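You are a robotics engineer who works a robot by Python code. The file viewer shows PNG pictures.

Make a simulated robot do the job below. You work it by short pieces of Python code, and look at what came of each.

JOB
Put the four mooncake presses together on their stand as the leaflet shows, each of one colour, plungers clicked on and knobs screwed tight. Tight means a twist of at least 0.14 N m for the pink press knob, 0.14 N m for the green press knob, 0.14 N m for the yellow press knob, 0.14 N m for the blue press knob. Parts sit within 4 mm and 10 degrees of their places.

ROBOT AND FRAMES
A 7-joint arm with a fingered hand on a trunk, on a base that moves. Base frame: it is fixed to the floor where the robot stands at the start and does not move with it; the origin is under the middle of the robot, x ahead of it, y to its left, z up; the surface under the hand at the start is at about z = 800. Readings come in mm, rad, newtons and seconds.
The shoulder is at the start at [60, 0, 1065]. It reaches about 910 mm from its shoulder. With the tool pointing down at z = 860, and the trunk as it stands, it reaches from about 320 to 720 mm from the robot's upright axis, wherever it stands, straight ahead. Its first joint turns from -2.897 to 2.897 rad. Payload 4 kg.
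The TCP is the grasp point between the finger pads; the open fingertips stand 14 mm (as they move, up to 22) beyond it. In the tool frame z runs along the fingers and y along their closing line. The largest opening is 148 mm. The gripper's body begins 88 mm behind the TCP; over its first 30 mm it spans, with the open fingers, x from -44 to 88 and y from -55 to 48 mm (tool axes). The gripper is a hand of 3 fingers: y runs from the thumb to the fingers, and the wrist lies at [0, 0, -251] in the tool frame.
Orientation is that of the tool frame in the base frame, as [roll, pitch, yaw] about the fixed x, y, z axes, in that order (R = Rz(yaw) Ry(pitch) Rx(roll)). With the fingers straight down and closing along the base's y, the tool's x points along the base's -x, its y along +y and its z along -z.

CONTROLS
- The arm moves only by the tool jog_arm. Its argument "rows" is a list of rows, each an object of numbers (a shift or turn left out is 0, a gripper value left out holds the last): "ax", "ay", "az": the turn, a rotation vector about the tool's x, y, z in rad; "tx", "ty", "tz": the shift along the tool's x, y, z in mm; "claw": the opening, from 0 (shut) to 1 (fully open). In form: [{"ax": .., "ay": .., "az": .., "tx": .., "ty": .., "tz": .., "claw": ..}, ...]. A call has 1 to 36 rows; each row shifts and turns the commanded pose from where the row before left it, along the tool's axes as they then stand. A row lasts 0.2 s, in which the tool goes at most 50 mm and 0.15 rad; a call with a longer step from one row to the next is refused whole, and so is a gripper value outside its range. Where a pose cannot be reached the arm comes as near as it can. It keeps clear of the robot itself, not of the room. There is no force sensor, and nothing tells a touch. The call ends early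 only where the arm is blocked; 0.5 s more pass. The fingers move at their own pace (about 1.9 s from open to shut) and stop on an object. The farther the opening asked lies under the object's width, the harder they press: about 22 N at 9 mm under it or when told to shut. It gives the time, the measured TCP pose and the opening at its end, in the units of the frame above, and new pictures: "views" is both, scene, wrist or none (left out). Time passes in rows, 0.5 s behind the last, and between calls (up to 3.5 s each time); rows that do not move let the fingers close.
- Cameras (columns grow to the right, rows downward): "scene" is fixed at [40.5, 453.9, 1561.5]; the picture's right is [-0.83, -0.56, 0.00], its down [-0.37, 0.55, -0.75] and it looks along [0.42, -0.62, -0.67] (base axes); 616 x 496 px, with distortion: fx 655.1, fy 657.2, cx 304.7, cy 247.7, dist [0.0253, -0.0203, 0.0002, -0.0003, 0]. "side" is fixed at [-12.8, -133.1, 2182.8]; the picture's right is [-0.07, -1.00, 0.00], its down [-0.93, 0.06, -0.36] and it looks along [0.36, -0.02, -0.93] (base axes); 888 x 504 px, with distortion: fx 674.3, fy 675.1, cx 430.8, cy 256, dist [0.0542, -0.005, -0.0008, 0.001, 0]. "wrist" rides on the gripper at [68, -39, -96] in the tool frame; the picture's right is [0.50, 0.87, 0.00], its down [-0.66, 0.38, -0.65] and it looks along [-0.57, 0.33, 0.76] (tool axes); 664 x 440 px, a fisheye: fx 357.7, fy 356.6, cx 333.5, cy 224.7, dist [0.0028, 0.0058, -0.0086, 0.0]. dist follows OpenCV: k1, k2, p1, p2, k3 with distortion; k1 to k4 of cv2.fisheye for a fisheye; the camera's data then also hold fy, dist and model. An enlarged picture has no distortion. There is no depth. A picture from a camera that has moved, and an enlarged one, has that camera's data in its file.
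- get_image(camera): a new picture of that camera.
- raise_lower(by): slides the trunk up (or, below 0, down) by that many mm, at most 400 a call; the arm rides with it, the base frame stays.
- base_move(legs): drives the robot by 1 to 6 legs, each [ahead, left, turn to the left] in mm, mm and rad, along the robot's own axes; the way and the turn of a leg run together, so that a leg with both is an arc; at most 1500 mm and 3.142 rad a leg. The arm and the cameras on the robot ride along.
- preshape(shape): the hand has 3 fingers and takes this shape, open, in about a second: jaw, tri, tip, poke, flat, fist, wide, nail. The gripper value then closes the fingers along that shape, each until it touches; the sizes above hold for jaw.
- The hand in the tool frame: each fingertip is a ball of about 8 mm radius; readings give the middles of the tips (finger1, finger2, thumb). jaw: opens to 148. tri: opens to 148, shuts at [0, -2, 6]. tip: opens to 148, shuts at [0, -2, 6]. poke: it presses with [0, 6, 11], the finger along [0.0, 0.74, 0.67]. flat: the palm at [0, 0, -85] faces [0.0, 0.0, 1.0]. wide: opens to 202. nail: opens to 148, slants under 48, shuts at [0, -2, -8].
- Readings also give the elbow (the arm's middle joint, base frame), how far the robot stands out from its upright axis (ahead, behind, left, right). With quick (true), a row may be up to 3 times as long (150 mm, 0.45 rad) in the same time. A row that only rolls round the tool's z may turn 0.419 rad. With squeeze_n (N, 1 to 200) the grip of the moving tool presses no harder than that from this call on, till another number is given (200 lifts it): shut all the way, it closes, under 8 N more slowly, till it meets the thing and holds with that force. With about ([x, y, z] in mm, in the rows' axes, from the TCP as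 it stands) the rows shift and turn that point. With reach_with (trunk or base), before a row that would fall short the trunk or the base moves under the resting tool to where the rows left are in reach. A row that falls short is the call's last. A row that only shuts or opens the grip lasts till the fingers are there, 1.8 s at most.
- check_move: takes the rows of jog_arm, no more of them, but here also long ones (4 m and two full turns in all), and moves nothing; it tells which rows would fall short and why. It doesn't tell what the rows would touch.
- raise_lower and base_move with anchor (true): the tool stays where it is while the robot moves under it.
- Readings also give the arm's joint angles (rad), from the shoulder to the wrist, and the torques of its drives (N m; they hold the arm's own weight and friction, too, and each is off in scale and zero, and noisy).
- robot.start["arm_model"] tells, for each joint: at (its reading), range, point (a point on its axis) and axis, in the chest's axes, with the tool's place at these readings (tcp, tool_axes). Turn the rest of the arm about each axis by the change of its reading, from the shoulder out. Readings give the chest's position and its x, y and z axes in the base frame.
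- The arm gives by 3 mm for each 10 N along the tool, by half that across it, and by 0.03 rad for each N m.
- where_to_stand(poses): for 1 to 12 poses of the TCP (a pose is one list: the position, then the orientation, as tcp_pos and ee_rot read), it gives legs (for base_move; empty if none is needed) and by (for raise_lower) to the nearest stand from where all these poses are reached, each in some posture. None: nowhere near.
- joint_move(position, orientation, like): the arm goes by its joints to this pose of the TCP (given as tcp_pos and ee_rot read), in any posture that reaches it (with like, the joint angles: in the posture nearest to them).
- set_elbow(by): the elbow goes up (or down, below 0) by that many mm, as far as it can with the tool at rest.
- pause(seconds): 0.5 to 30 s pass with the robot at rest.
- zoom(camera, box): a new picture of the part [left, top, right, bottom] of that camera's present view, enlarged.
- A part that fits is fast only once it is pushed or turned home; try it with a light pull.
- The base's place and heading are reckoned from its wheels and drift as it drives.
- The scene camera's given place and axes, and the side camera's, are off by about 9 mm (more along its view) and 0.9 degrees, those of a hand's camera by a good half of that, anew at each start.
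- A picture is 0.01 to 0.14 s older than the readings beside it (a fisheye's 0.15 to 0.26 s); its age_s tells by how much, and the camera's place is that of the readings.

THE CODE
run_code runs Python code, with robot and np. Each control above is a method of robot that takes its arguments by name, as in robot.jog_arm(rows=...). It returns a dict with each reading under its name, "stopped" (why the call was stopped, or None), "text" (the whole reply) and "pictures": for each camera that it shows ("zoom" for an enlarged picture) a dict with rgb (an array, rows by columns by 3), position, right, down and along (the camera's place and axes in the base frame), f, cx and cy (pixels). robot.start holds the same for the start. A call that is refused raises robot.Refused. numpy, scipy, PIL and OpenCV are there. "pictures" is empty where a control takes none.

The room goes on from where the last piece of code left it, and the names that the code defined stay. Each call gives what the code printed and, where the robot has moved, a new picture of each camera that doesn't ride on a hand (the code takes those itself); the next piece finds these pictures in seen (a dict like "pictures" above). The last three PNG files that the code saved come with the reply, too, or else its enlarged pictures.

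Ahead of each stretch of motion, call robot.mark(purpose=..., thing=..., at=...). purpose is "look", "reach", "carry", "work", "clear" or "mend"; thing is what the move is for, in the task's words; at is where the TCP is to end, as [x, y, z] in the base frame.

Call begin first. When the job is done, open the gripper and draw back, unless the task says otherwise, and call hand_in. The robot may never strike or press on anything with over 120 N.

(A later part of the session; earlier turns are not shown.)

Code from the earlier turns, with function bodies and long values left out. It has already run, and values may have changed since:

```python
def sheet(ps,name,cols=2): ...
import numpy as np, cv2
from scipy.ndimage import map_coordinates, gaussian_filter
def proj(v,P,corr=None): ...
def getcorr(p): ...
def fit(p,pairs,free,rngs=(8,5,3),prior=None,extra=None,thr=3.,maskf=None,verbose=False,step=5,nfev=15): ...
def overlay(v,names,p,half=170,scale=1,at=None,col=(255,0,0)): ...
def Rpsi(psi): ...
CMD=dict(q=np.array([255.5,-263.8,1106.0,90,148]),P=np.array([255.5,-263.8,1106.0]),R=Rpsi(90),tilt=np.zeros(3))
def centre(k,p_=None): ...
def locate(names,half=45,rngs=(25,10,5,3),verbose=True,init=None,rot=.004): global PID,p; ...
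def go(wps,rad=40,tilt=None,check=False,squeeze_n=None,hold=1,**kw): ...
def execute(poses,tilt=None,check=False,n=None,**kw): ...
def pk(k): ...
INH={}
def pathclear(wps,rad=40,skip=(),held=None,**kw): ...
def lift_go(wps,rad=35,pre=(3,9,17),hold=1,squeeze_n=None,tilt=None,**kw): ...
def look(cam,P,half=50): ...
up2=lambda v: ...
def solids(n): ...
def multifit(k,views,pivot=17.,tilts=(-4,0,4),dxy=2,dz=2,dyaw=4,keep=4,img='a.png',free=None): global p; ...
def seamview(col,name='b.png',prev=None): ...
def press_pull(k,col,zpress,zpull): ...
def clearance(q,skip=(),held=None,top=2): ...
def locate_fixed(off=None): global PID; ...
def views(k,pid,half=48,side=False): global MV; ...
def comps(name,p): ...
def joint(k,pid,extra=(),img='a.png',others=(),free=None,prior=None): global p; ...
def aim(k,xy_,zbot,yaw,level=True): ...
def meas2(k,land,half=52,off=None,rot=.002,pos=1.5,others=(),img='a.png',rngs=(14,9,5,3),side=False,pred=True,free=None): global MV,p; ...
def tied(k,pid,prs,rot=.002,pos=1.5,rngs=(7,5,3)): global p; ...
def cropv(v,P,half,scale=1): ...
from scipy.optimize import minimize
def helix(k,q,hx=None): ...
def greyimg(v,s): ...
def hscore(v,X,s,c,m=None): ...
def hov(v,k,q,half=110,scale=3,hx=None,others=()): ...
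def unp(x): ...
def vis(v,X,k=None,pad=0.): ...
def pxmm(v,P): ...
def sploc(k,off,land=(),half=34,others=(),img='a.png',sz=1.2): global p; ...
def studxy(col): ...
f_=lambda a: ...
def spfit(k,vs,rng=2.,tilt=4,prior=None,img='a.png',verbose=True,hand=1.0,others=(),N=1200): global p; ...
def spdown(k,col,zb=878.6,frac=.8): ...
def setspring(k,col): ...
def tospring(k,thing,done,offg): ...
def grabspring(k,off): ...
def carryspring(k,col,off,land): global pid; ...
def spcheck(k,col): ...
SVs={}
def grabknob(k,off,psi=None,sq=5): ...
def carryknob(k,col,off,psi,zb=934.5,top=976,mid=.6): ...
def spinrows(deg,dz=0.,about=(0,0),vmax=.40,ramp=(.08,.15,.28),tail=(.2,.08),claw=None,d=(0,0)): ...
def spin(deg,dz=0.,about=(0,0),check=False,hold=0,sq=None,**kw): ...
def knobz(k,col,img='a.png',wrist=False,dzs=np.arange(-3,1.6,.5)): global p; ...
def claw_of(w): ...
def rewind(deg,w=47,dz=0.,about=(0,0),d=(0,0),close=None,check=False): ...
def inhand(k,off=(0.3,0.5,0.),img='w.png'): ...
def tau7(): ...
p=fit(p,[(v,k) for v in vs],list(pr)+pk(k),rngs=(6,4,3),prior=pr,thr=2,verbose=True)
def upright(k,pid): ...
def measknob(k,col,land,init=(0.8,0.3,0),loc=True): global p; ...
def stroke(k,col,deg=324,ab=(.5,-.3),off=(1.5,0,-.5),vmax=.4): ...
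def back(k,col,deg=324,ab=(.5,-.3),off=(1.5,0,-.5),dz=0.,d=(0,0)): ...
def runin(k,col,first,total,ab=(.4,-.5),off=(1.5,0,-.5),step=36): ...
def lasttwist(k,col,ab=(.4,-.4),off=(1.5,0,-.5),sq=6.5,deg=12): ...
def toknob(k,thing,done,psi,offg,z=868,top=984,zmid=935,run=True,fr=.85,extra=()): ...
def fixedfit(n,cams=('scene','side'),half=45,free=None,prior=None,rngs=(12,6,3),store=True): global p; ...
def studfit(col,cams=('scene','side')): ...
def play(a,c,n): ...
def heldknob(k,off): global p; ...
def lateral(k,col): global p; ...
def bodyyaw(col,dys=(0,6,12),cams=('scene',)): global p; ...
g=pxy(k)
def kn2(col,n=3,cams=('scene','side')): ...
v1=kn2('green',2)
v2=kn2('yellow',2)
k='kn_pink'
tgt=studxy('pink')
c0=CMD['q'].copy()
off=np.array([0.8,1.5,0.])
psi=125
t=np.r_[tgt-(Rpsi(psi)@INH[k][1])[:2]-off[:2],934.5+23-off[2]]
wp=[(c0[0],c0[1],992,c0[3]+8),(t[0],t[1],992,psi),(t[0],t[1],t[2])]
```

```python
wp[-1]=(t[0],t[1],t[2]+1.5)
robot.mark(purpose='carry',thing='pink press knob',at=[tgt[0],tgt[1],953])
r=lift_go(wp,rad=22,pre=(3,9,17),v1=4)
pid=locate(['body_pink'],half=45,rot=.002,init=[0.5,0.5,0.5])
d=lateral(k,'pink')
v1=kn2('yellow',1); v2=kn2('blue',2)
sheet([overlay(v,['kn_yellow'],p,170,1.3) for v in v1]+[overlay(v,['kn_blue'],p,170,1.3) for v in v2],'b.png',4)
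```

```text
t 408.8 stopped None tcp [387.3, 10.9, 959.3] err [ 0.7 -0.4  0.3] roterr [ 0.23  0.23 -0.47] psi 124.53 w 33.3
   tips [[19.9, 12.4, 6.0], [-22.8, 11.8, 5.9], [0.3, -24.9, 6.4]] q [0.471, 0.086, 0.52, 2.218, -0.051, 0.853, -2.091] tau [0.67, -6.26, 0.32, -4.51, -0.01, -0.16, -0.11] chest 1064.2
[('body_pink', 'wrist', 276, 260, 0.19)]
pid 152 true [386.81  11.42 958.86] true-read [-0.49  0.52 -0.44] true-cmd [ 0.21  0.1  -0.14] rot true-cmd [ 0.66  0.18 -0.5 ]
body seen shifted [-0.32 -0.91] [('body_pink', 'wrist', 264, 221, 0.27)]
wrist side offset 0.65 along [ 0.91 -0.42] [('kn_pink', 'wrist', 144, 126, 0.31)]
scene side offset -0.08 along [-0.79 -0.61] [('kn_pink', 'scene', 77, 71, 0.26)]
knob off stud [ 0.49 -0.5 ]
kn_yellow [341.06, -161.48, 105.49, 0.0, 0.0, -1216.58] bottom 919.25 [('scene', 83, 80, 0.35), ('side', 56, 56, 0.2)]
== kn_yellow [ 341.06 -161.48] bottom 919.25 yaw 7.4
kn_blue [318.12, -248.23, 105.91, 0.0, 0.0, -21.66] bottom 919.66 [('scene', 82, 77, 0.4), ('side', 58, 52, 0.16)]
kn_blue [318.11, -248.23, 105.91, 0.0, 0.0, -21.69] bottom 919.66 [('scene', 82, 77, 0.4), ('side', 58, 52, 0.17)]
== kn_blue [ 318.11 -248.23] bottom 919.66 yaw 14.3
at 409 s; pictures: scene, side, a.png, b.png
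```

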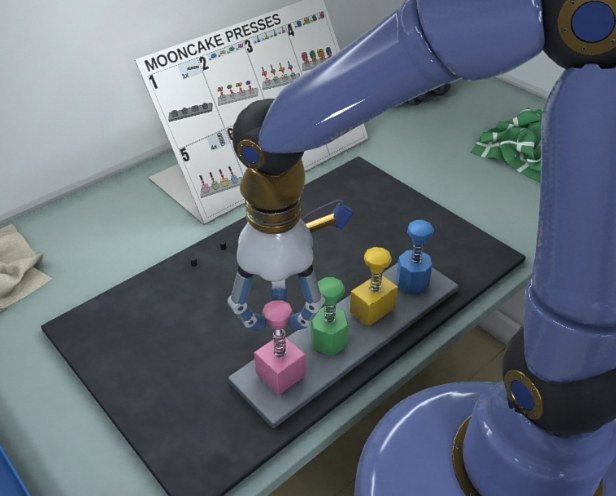

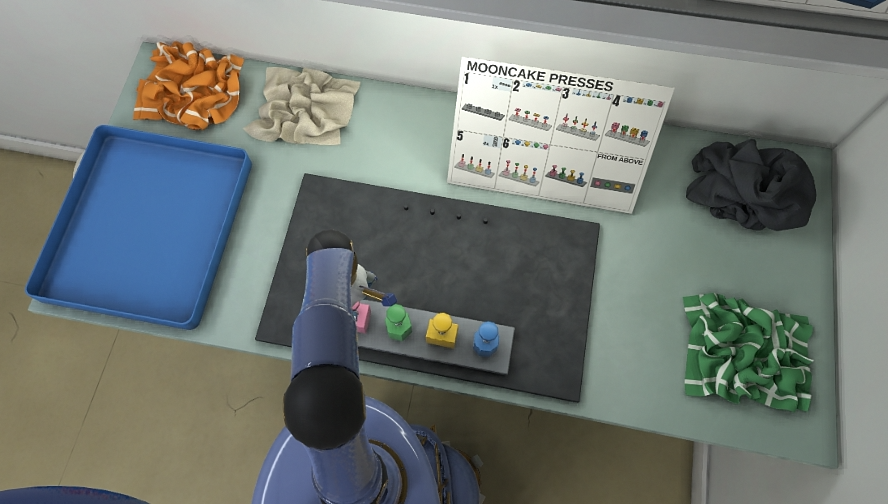

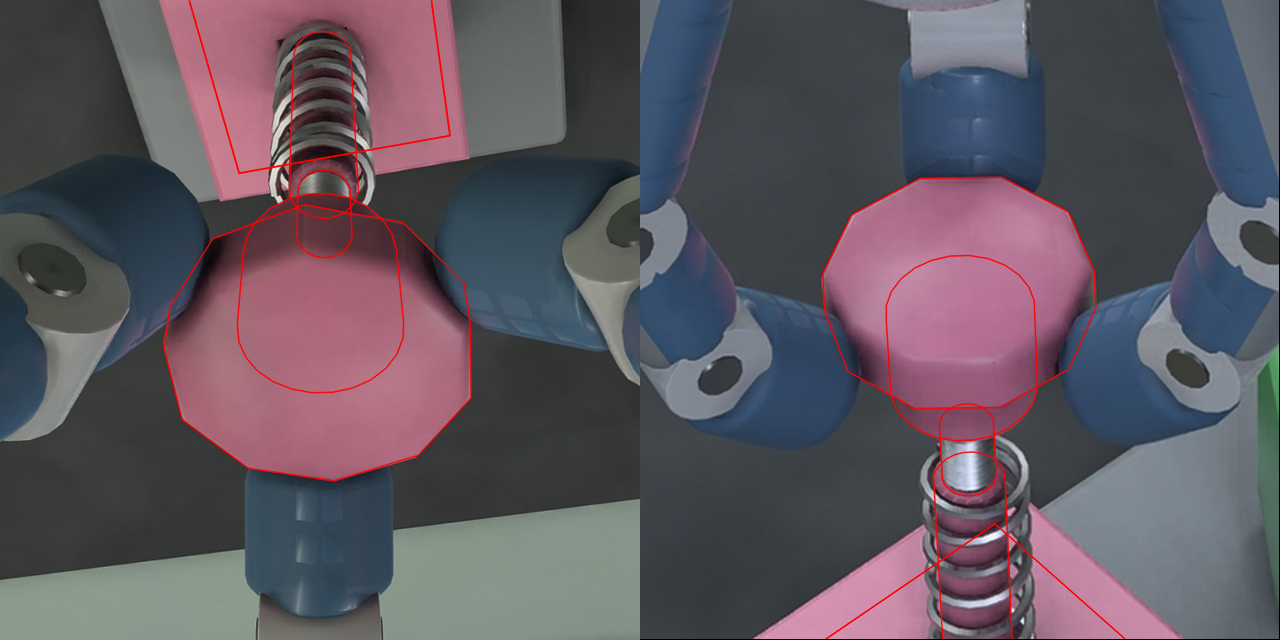

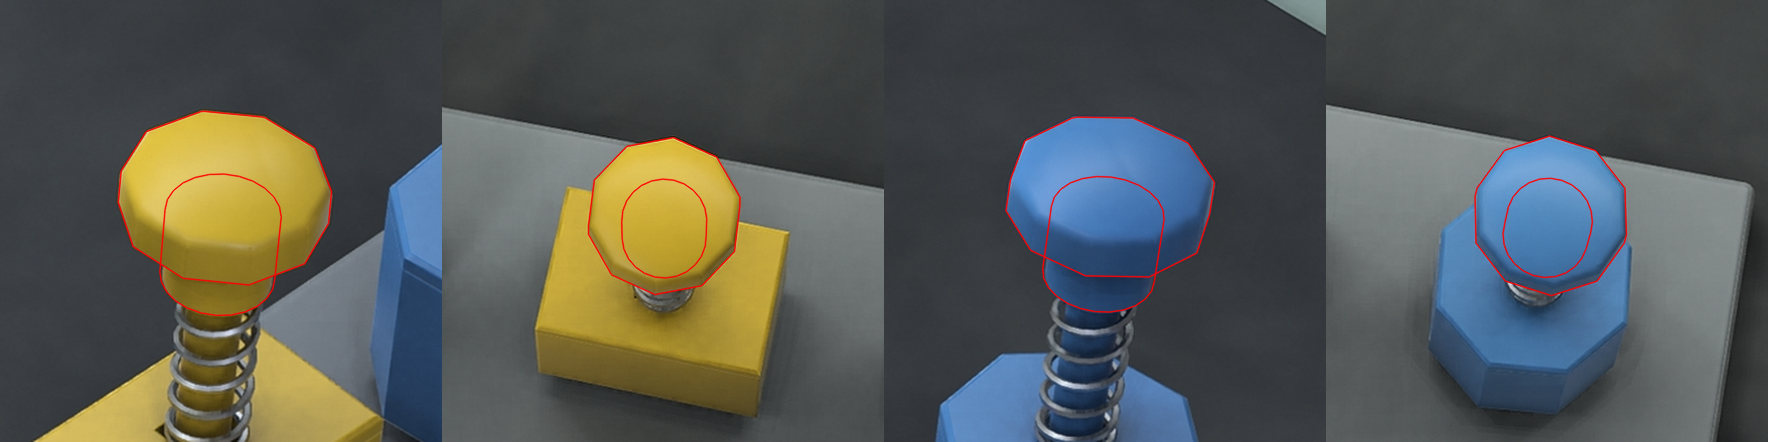

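```python
k='kn_pink'; c0=CMD['q'].copy(); d=np.array([-.35,.35])
r=execute([c0+[d[0],d[1],z,0,0] for z in (-1.5,-4,-7,-10,-12.2,-13.2,-13.2)])
p[k+'.x'],p[k+'.y']=studxy('pink'); p[k+'.dz']=923.3-p['zmat']; p[k+'.rx']=p[k+'.ry']=0.
off=(.4,.5,0.); knobz(k,'pink'); t_,rel=inhand(k,off=off)
```

```text
t 410.7 stopped None tcp [385.8, 11.9, 944.7] err [-0.5  0.2 -1.1] roterr [ 0.17  0.32 -0.42] psi 124.58 w 34.5
   tips [[21.4, 12.1, 6.4], [-21.8, 11.6, 4.5], [-0.3, -24.4, 5.7]] q [0.461, 0.117, 0.518, 2.239, -0.073, 0.806, -2.066] tau [0.44, -5.71, 0.62, -3.88, -0.05, -0.33, -0.04] chest 1064.3
kn_pink scene: bottom 923.64 yaw 88.7 slip 0.0 xy [0.35 0.27] [('kn_pink', 'scene', 80, 78, 0.14)]
wrist: knob in hand [ 0.05  0.42 22.21] yaw against hand 0.2 [('kn_pink', 'wrist', 148, 127, 0.42)]
at 411 s; pictures: scene, side, a.png, w.png
```

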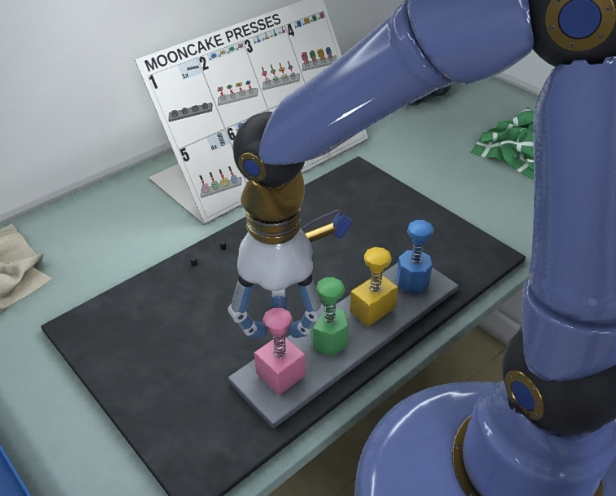

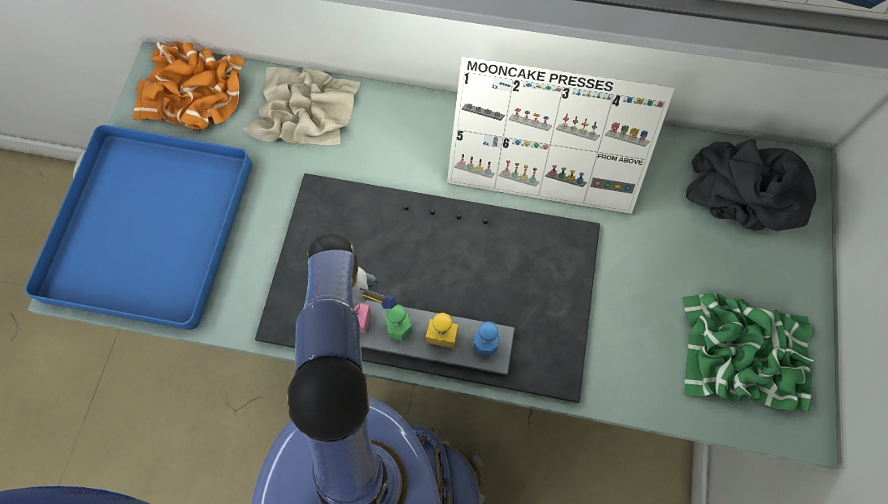

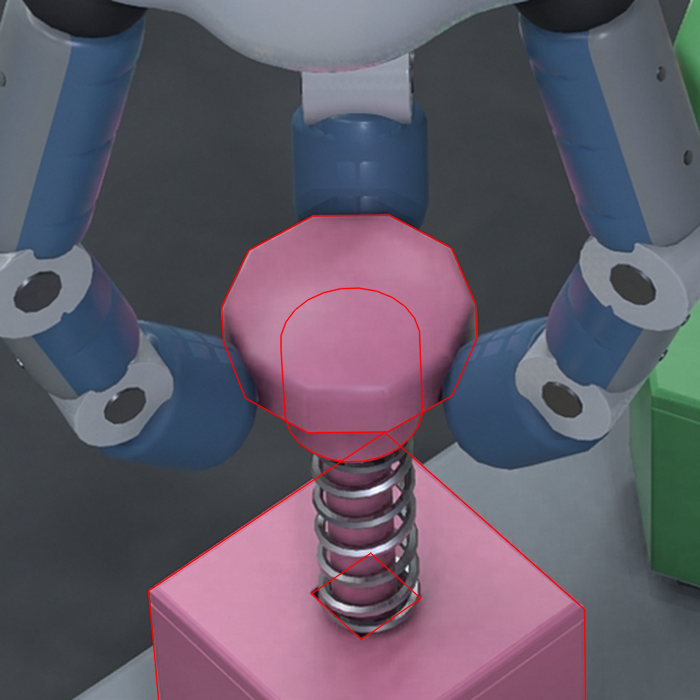

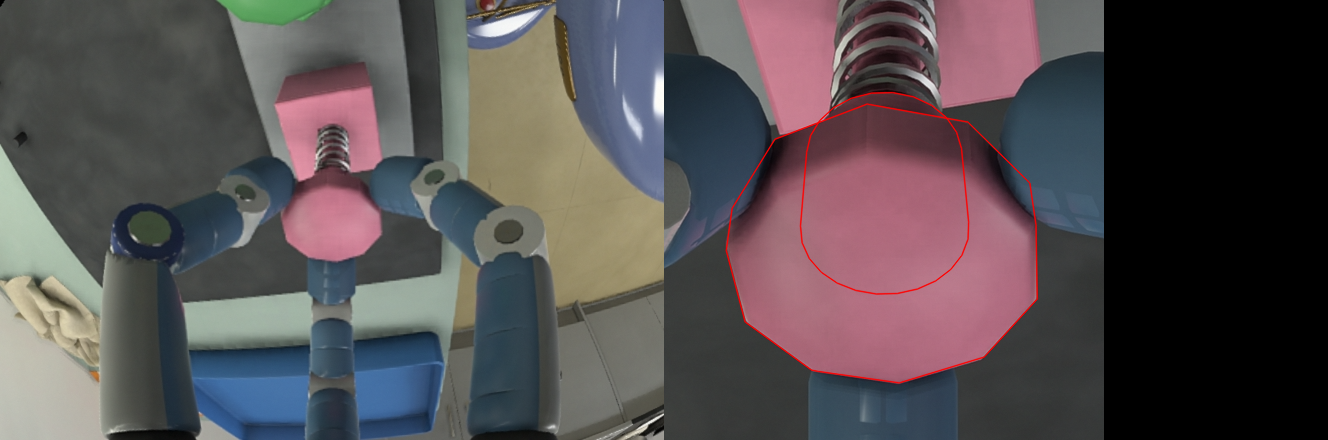

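```python
robot.mark(purpose='work',thing='pink press knob',at=[386.7,13.8,942])
print(spin(282,check=True)[:60])
ab=(-.2,.2)
r=spin(282,-.7,about=ab,vmax=.38,hold=1); p[k+'.yaw']-=281; p[k+'.dz']-=1.0; TURN=282; inhand(k,off=off)
print(rewind(324,check=True)[:60])
back(k,'pink',ab=ab,off=off,dz=1.0)
```

```text
every row is in reach
fingertips at the last pose, as now be
t 414.3 stopped None tcp [387.7, 11.4, 945.3] err [ 1.1 -0.4  0.2] roterr [ 0.09  0.08 -0.44] psi -157.44 w 33.3
   tips [[20.0, 11.8, 6.4], [-22.7, 11.8, 6.1], [-0.3, -24.4, 5.7]] q [0.03, 0.103, 0.066, 2.239, -0.007, 0.799, 2.789] tau [0.19, -6.41, 0.07, -3.63, -0.08, -0.25, 0.01] chest 1064.2
wrist: knob in hand [-0.39  0.75 22.  ] yaw against hand 0.1 [('kn_pink', 'wrist', 148, 132, 0.41)]
every row is in reach
fingertips at the last pose, as now be
t 420.1 stopped None tcp [387.8, 11.5, 945.3] err [ 1.3 -0.2 -0.8] roterr [ 0.09  0.37 -0.65] psi 166.35 w 34.5
   tips [[22.3, 12.9, 4.7], [-21.9, 11.4, 5.3], [-0.3, -24.4, 5.7]] q [0.532, 0.126, 0.599, 2.236, -0.094, 0.81, -2.777] tau [0.81, -6.5, 0.38, -3.97, -0.09, -0.16, -0.06] chest 1064.7
kn_pink scene: bottom 922.36 yaw -186.1 slip 6.2 xy [-0.32 -0.25] [('kn_pink', 'scene', 42, 25, 0.68)]
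wrist: knob in hand [ 1.2   1.37 22.78] yaw against hand 1.1 [('kn_pink', 'wrist', 148, 129, 0.4)]
at 420 s; pictures: scene, side, a.png, w.png
```

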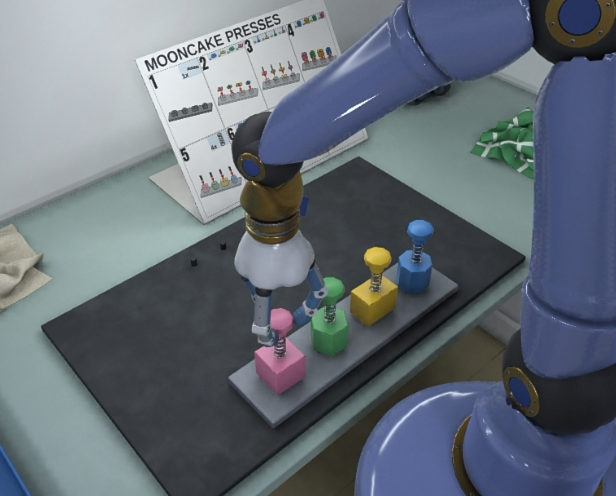

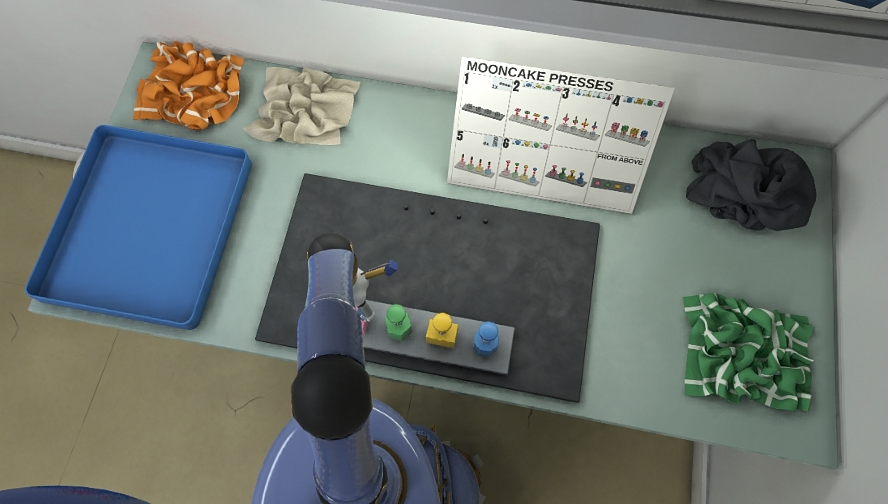

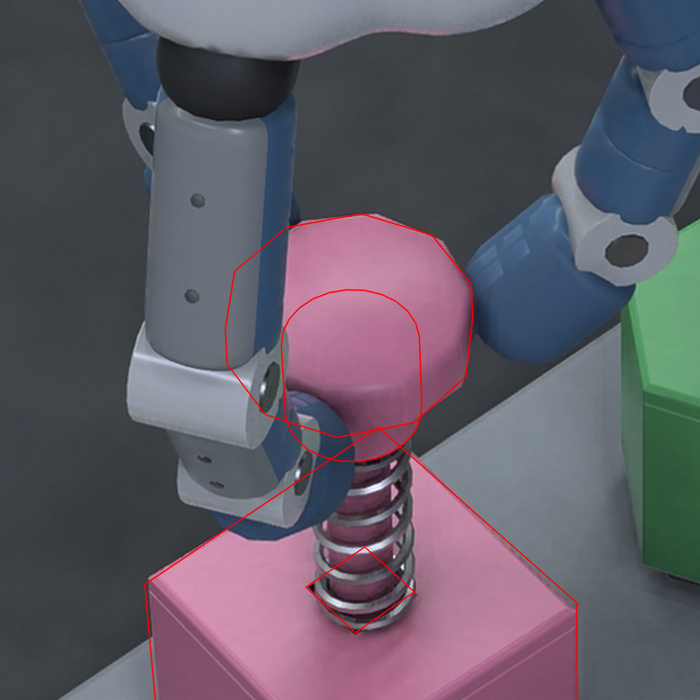

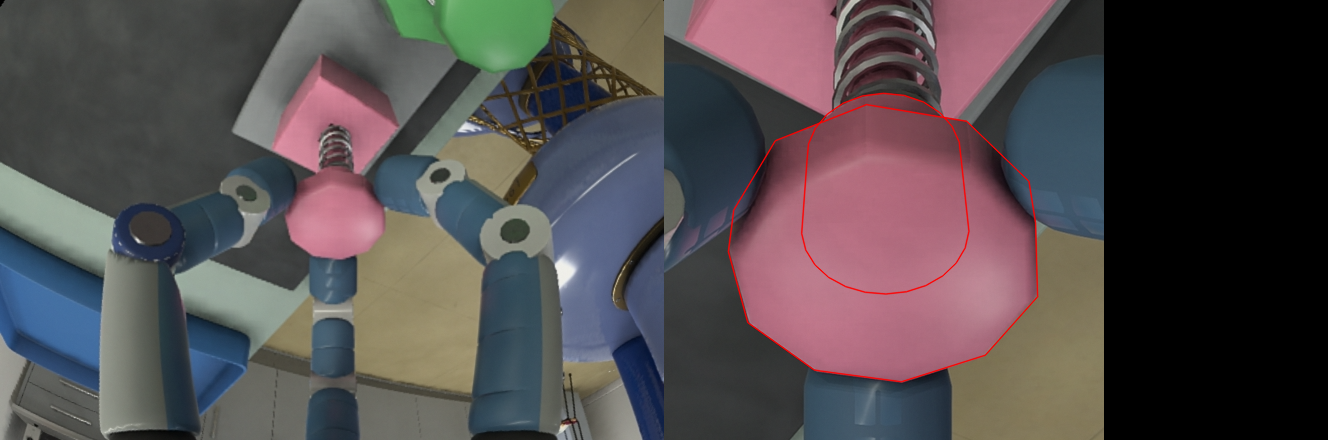

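```python
p[k+'.yaw']=-192.5; ab=(.3,.3)
for i in range(2):
    stroke(k,'pink',324,ab=ab,off=off); TURN+=324
    if tau7()>.04: break
    back(k,'pink',324,ab=ab,off=off,dz=.2)
print(TURN)
```

```text
t 424.1 stopped None tcp [388.1, 11.3, 944.3] err [ 1.8 -0.6 -0.7] roterr [ 0.23  0.19 -0.49] psi -157.49 w 33.6
   tips [[21.1, 11.9, 5.8], [-21.9, 11.4, 5.3], [-0.3, -24.4, 5.7]] q [0.023, 0.106, 0.059, 2.239, -0.002, 0.799, 2.786] tau [0.7, -7.35, -0.39, -3.78, 0.01, -0.09, 0.0] chest 1064.7
wrist: knob in hand [ 1.2   1.24 22.48] yaw against hand 2.8 [('kn_pink', 'wrist', 147, 115, 0.26)]
t 430.1 stopped None tcp [389.8, 10.3, 944.3] err [ 3.3 -1.4 -0.9] roterr [ 0.28  0.2  -0.53] psi 166.47 w 33.3
   tips [[22.3, 12.0, 5.4], [-21.6, 13.3, 5.8], [0.5, -23.3, 5.9]] q [0.524, 0.127, 0.585, 2.239, -0.091, 0.801, -2.786] tau [0.65, -6.53, 0.57, -4.19, -0.07, -0.11, -0.05] chest 1064.7
kn_pink scene: bottom 921.53 yaw -514.5 slip 1.0 xy [-0.17 -0.13] [('kn_pink', 'scene', 48, 48, 0.24)]
wrist: knob in hand [ 0.62  1.52 22.27] yaw against hand 2.6 [('kn_pink', 'wrist', 145, 120, 0.4)]
t 434.3 stopped None tcp [389.5, 10.6, 943.9] err [ 3.2 -1.3 -0.1] roterr [ 0.26  0.13 -0.44] psi -157.44 w 33.0
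   tips [[20.6, 12.7, 6.1], [-23.2, 13.4, 6.2], [0.5, -23.3, 5.9]] q [0.01, 0.108, 0.044, 2.241, 0.002, 0.796, 2.779] tau [0.8, -7.02, -0.03, -4.19, -0.08, -0.13, -0.1] chest 1064.7
wrist: knob in hand [ 0.49  1.81 22.48] yaw against hand 3.4 [('kn_pink', 'wrist', 150, 123, 0.34)]
t 440.0 stopped None tcp [389.6, 10.6, 943.8] err [ 3.1 -1.1 -0.5] roterr [ 0.19  0.29 -0.53] psi 166.47 w 33.0
   tips [[21.5, 11.3, 6.0], [-22.0, 11.7, 6.2], [0.8, -24.1, 5.4]] q [0.387, 0.122, 0.442, 2.238, -0.066, 0.799, -2.806] tau [0.91, -6.41, 0.24, -4.03, -0.11, -0.21, -0.1] chest 1064.7
kn_pink scene: bottom 920.78 yaw -837.7 slip -0.2 xy [-0.02 -0.01] [('kn_pink', 'scene', 45, 42, 0.26)]
wrist: knob in hand [ 0.76  1.48 23.16] yaw against hand 3.3 [('kn_pink', 'wrist', 148, 117, 0.4)]
930
at 440 s; pictures: scene, side, a.png, w.png
```

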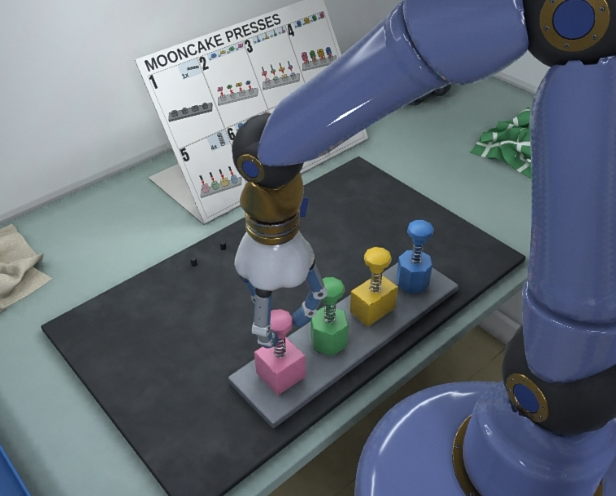

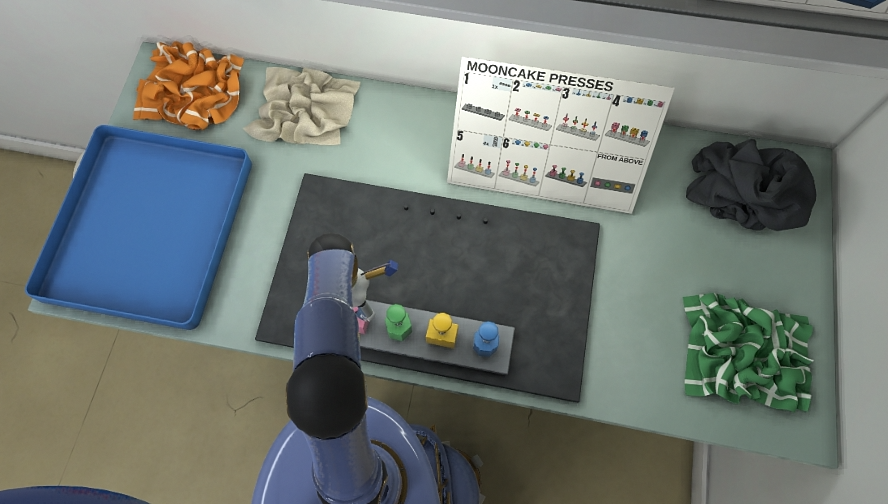

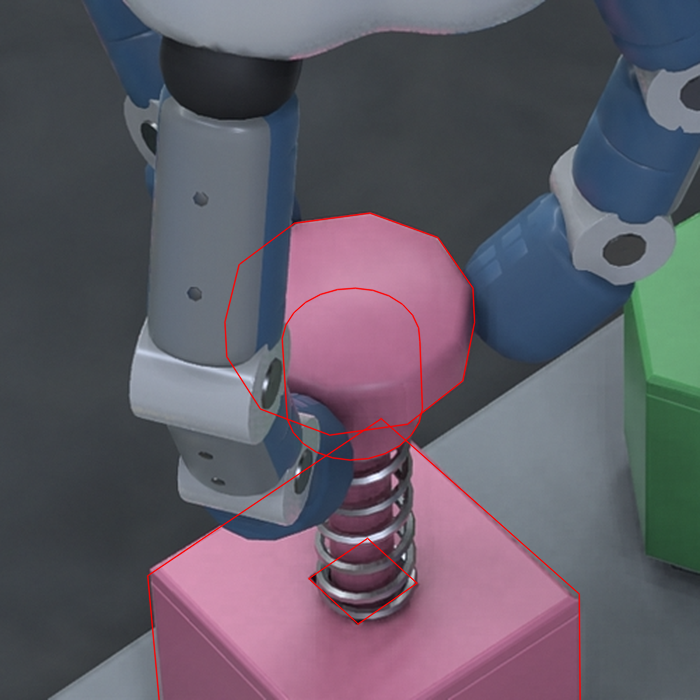

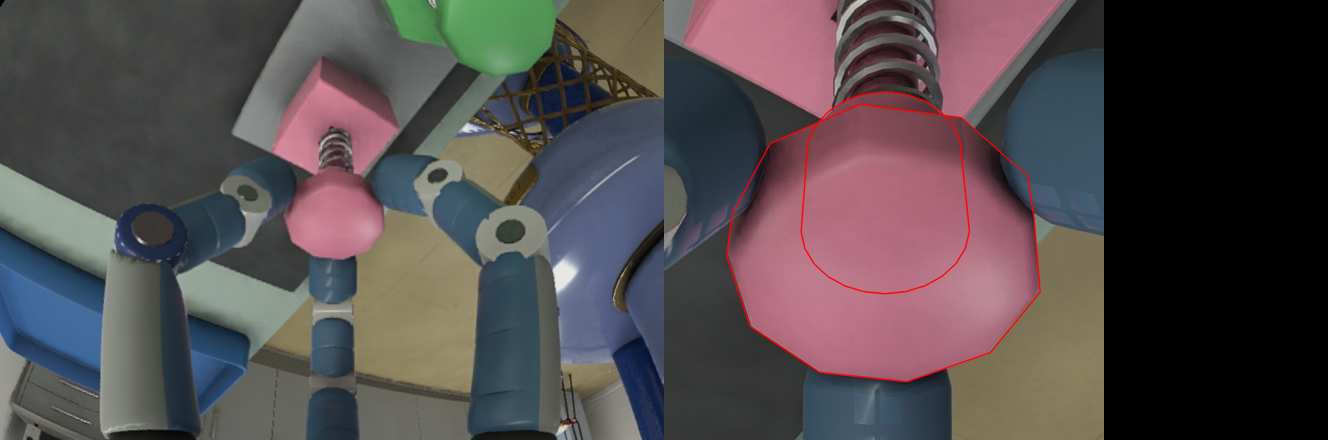

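```python
ab=(.1,.7)
TURN+=runin(k,'pink',130,324,ab=ab,off=off,step=32)
knobz(k,'pink'); print(TURN)
```

```text
t 442.5 stopped None tcp [386.1, 9.6, 942.5] err [ 0.8 -1.7 -1.3] roterr [ 0.13  0.21 -0.55] psi 36.45 w 34.2
   tips [[21.8, 12.3, 6.0], [-22.0, 11.7, 6.2], [0.8, -24.1, 5.4]] q [0.19, 0.108, 0.232, 2.246, -0.031, 0.794, -0.571] tau [0.38, -7.25, -0.18, -3.9, -0.02, -0.11, 0.0] chest 1064.7
wrist: knob in hand [ 0.79  1.37 22.8 ] yaw against hand 3.8 [('kn_pink', 'wrist', 144, 131, 0.51)]
t 443.8 stopped None tcp [385.5, 11.4, 942.6] err [ 0.4 -0.2 -1.1] roterr [ 0.1   0.16 -0.52] psi 4.48 w 34.1
   tips [[22.1, 12.4, 4.8], [-22.0, 11.7, 6.2], [0.8, -24.1, 5.4]] q [0.143, 0.108, 0.185, 2.246, -0.024, 0.791, -0.019] tau [0.49, -7.12, -0.34, -4.06, -0.07, -0.14, -0.05] chest 1064.7
wrist: knob in hand [ 0.75  1.33 22.82] yaw against hand 4.1 [('kn_pink', 'wrist', 141, 125, 0.36)]
t 445.2 stopped None tcp [385.4, 11.8, 943.0] err [ 0.3 -0.2 -0.6] roterr [ 0.02  0.16 -0.2 ] psi -27.2 w 34.2
   tips [[22.1, 10.9, 4.7], [-20.0, 14.5, 6.0], [-0.2, -24.1, 5.1]] q [0.099, 0.105, 0.14, 2.246, -0.016, 0.792, 0.522] tau [0.61, -6.75, -0.17, -3.89, 0.04, 0.04, 0.16] chest 1064.7
wrist: knob in hand [ 1.29  1.2  23.52] yaw against hand -6.4 [('kn_pink', 'wrist', 140, 131, 0.32)]
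turned 194 tau7 0.16
kn_pink scene: bottom 920.1 yaw -1041.3 slip -10.6 xy [-0.62 -0.48] [('kn_pink', 'scene', 56, 55, 0.17)]
1124
at 445 s; pictures: scene, side, w.png, a.png
```

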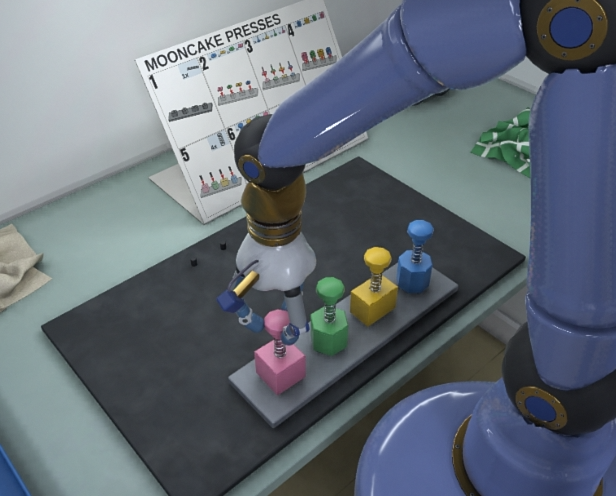

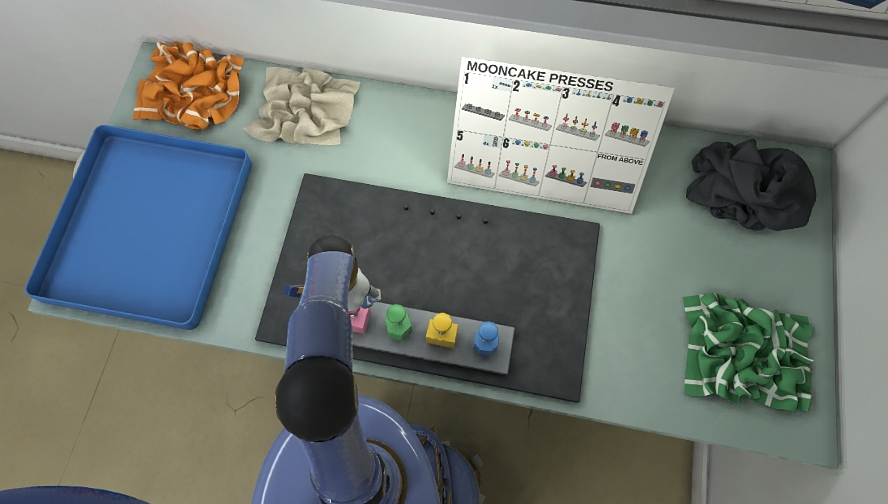

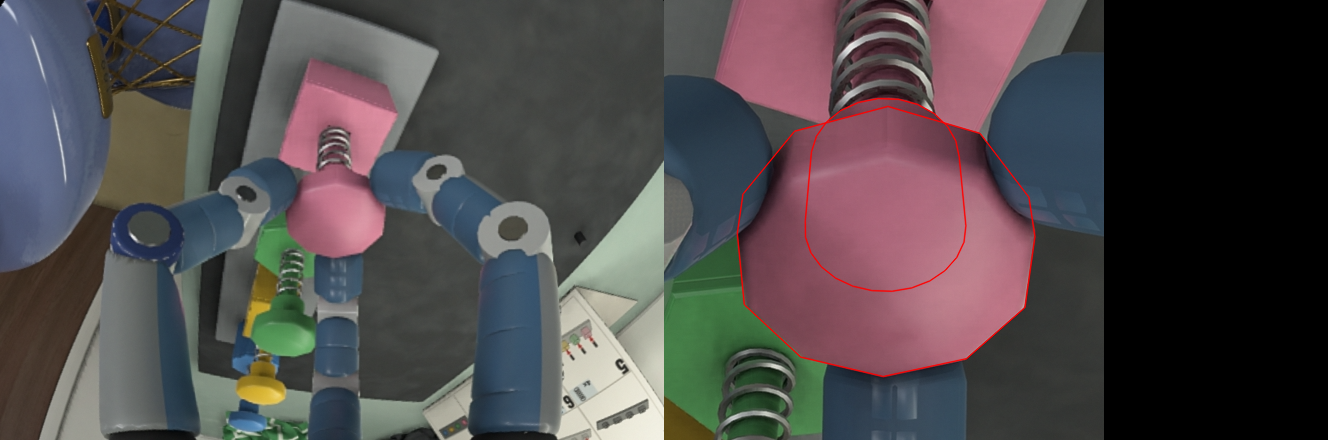

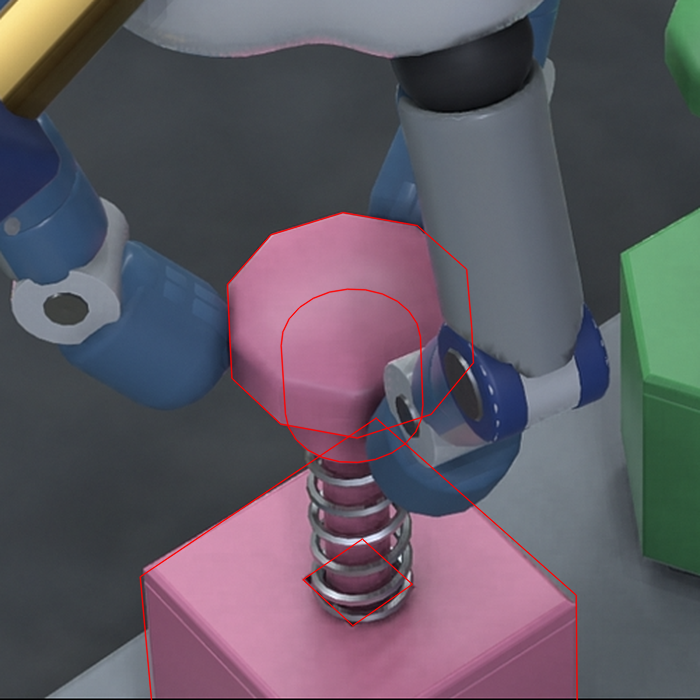

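```python
def discfit(vs,P):
    c=getcorr(p); a=np.linspace(0,2*np.pi,48,endpoint=False); E=np.c_[np.cos(a),np.sin(a),0*a]
    G=[gaussian_filter(np.asarray(v['rgb']).astype(float).mean(-1),1.) for v in vs]
    def sc(x):
        t=0
        for v,g in zip(vs,G):
            U1=proj(v,x+E*2.7,c); U2=proj(v,x+E*3.4,c); t+=np.tanh((map_coordinates(g,U1[:,::-1].T,order=1)-map_coordinates(g,U2[:,::-1].T,order=1))/80).mean()
        return t
    g=np.arange(-1.5,1.51,.3); x=max((P+[a_,b_,0] for a_ in g for b_ in g),key=sc)
    res=minimize(lambda y:-sc(y),x,method='Nelder-Mead',options=dict(xatol=.01,fatol=1e-5,initial_simplex=x+np.r_[np.zeros((1,3)),np.eye(3)*.2])); return res.x.round(2),round(-res.fun,2)
for col in ('pink','green','yellow'): print(col,discfit([SVs[col,'scene'],SVs[col,'side']],np.r_[studxy(col),930.9]))
# knob heights with the knob's own sizes free, so that edge bias cancels
for col in ('green','yellow','blue'):
    k_='kn_'+col; vs=[look(c_,centre(k_),26) for c_ in ('scene','side','scene','side')]
    for v in vs: v.pop('hand',None)
    q=fit(p,[(v,k_) for v in vs],[k_+s for s in ('.x','.y','.dz','.yaw')]+['r_kn','r_neck'],rngs=(8,4,3),thr=2,step=3)
    q2=fit(q,[(v,k_) for v in vs],pk(k_)+['r_kn','r_neck'],rngs=(4,3),thr=2,step=3)
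    print(col,'bottom',round(q['zmat']+q[k_+'.dz'],2),[round(float(q[s]),2) for s in (k_+'.x',k_+'.y','r_kn','r_neck')],'| with tilt',round(q2['zmat']+q2[k_+'.dz'],2),[round(float(q2[k_+s]),2) for s in ('.rx','.ry')],[i[2:] for i in q2['_info']])
```

```text
pink (array([386.74,  13.7 , 930.97]), np.float64(1.31))
green (array([364.3 , -73.69, 931.14]), np.float64(1.43))
yellow (array([ 340.9 , -161.06,  931.12]), np.float64(1.44))
green bottom 919.4 [363.85, -73.45, 17.98, 10.67] | with tilt 919.37 [-0.48, -0.42] [(152, 150, 0.22), (93, 89, 0.14), (153, 151, 0.23), (93, 89, 0.13)]
yellow bottom 919.26 [341.07, -161.5, 18.0, 10.55] | with tilt 919.24 [-0.53, -0.3] [(140, 135, 0.22), (96, 96, 0.14), (140, 135, 0.23), (96, 96, 0.13)]
blue bottom 919.65 [318.12, -248.27, 18.02, 10.48] | with tilt 919.66 [-0.58, -0.46] [(133, 128, 0.18), (98, 89, 0.17), (133, 128, 0.19), (98, 89, 0.16)]
at 445 s; pictures: 1445_zoom.png, 1446_zoom.png, 1447_zoom.png
```

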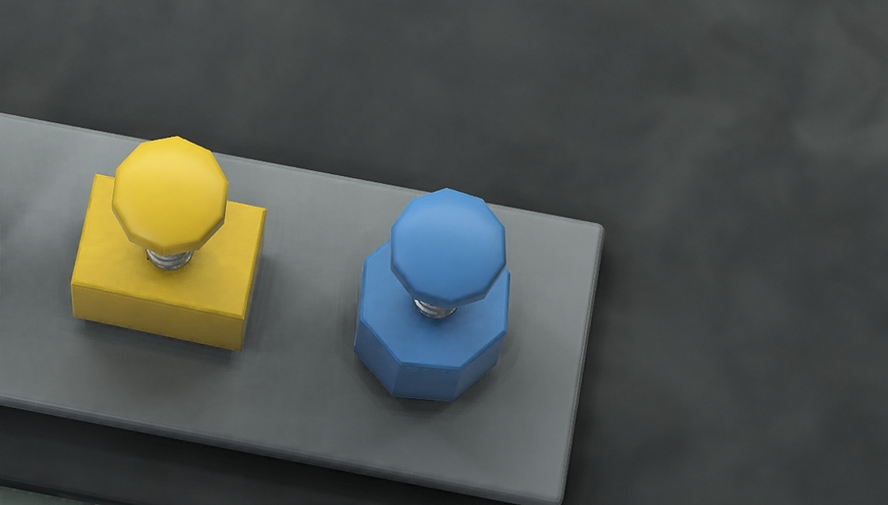

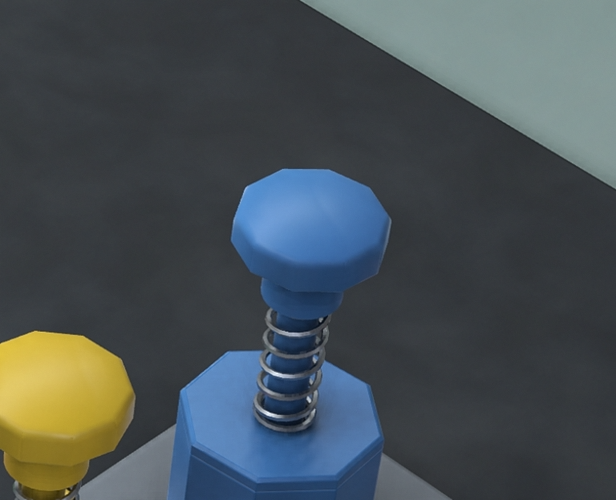

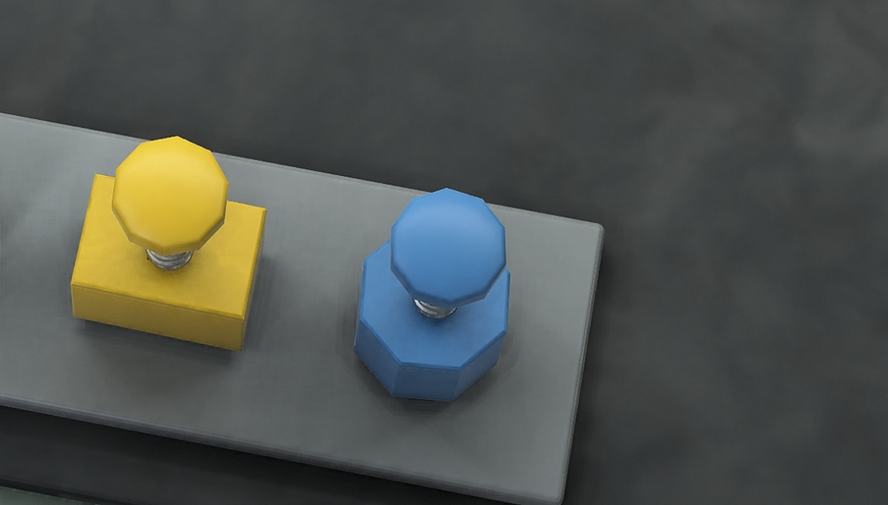

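```python
import inspect
robot.mark(purpose='work',thing='pink press knob',at=[float(v) for v in CMD['q'][:3]])
print(k,ab,off)
knobz(k,'pink'); inhand(k,off=off)
lasttwist(k,'pink',ab=ab,off=off,sq=6.5,deg=14)
```

```text
kn_pink (0.1, 0.7) (0.4, 0.5, 0.0)
kn_pink scene: bottom 920.14 yaw -1041.3 slip -0.0 xy [-0.66 -0.51] [('kn_pink', 'scene', 56, 54, 0.15)]
wrist: knob in hand [ 1.32  1.2  23.45] yaw against hand -6.4 [('kn_pink', 'wrist', 141, 134, 0.31)]
t 447.0 stopped None tcp [385.9, 11.9, 943.4] err [ 0.7 -0.3 -0.2] roterr [0.26 0.04 0.16] psi -40.84 w 33.2
   tips [[22.6, 10.8, 5.5], [-20.8, 12.1, 5.7], [0.0, -23.9, 5.4]] q [0.08, 0.106, 0.12, 2.244, -0.012, 0.794, 0.763] tau [1.55, -6.75, -1.0, -4.26, -0.03, -0.21, 0.26] chest 1064.7
wrist: knob in hand [ 0.99  0.98 23.69] yaw against hand 7.9 [('kn_pink', 'wrist', 129, 100, 0.22)]
kn_pink scene: bottom 919.75 yaw -1041.9 slip -0.6 xy [-0.24 -0.18] [('kn_pink', 'scene', 38, 36, 0.19)]
twist about 0.33 N m
at 447 s; pictures: scene, side, w.png, a.png
```

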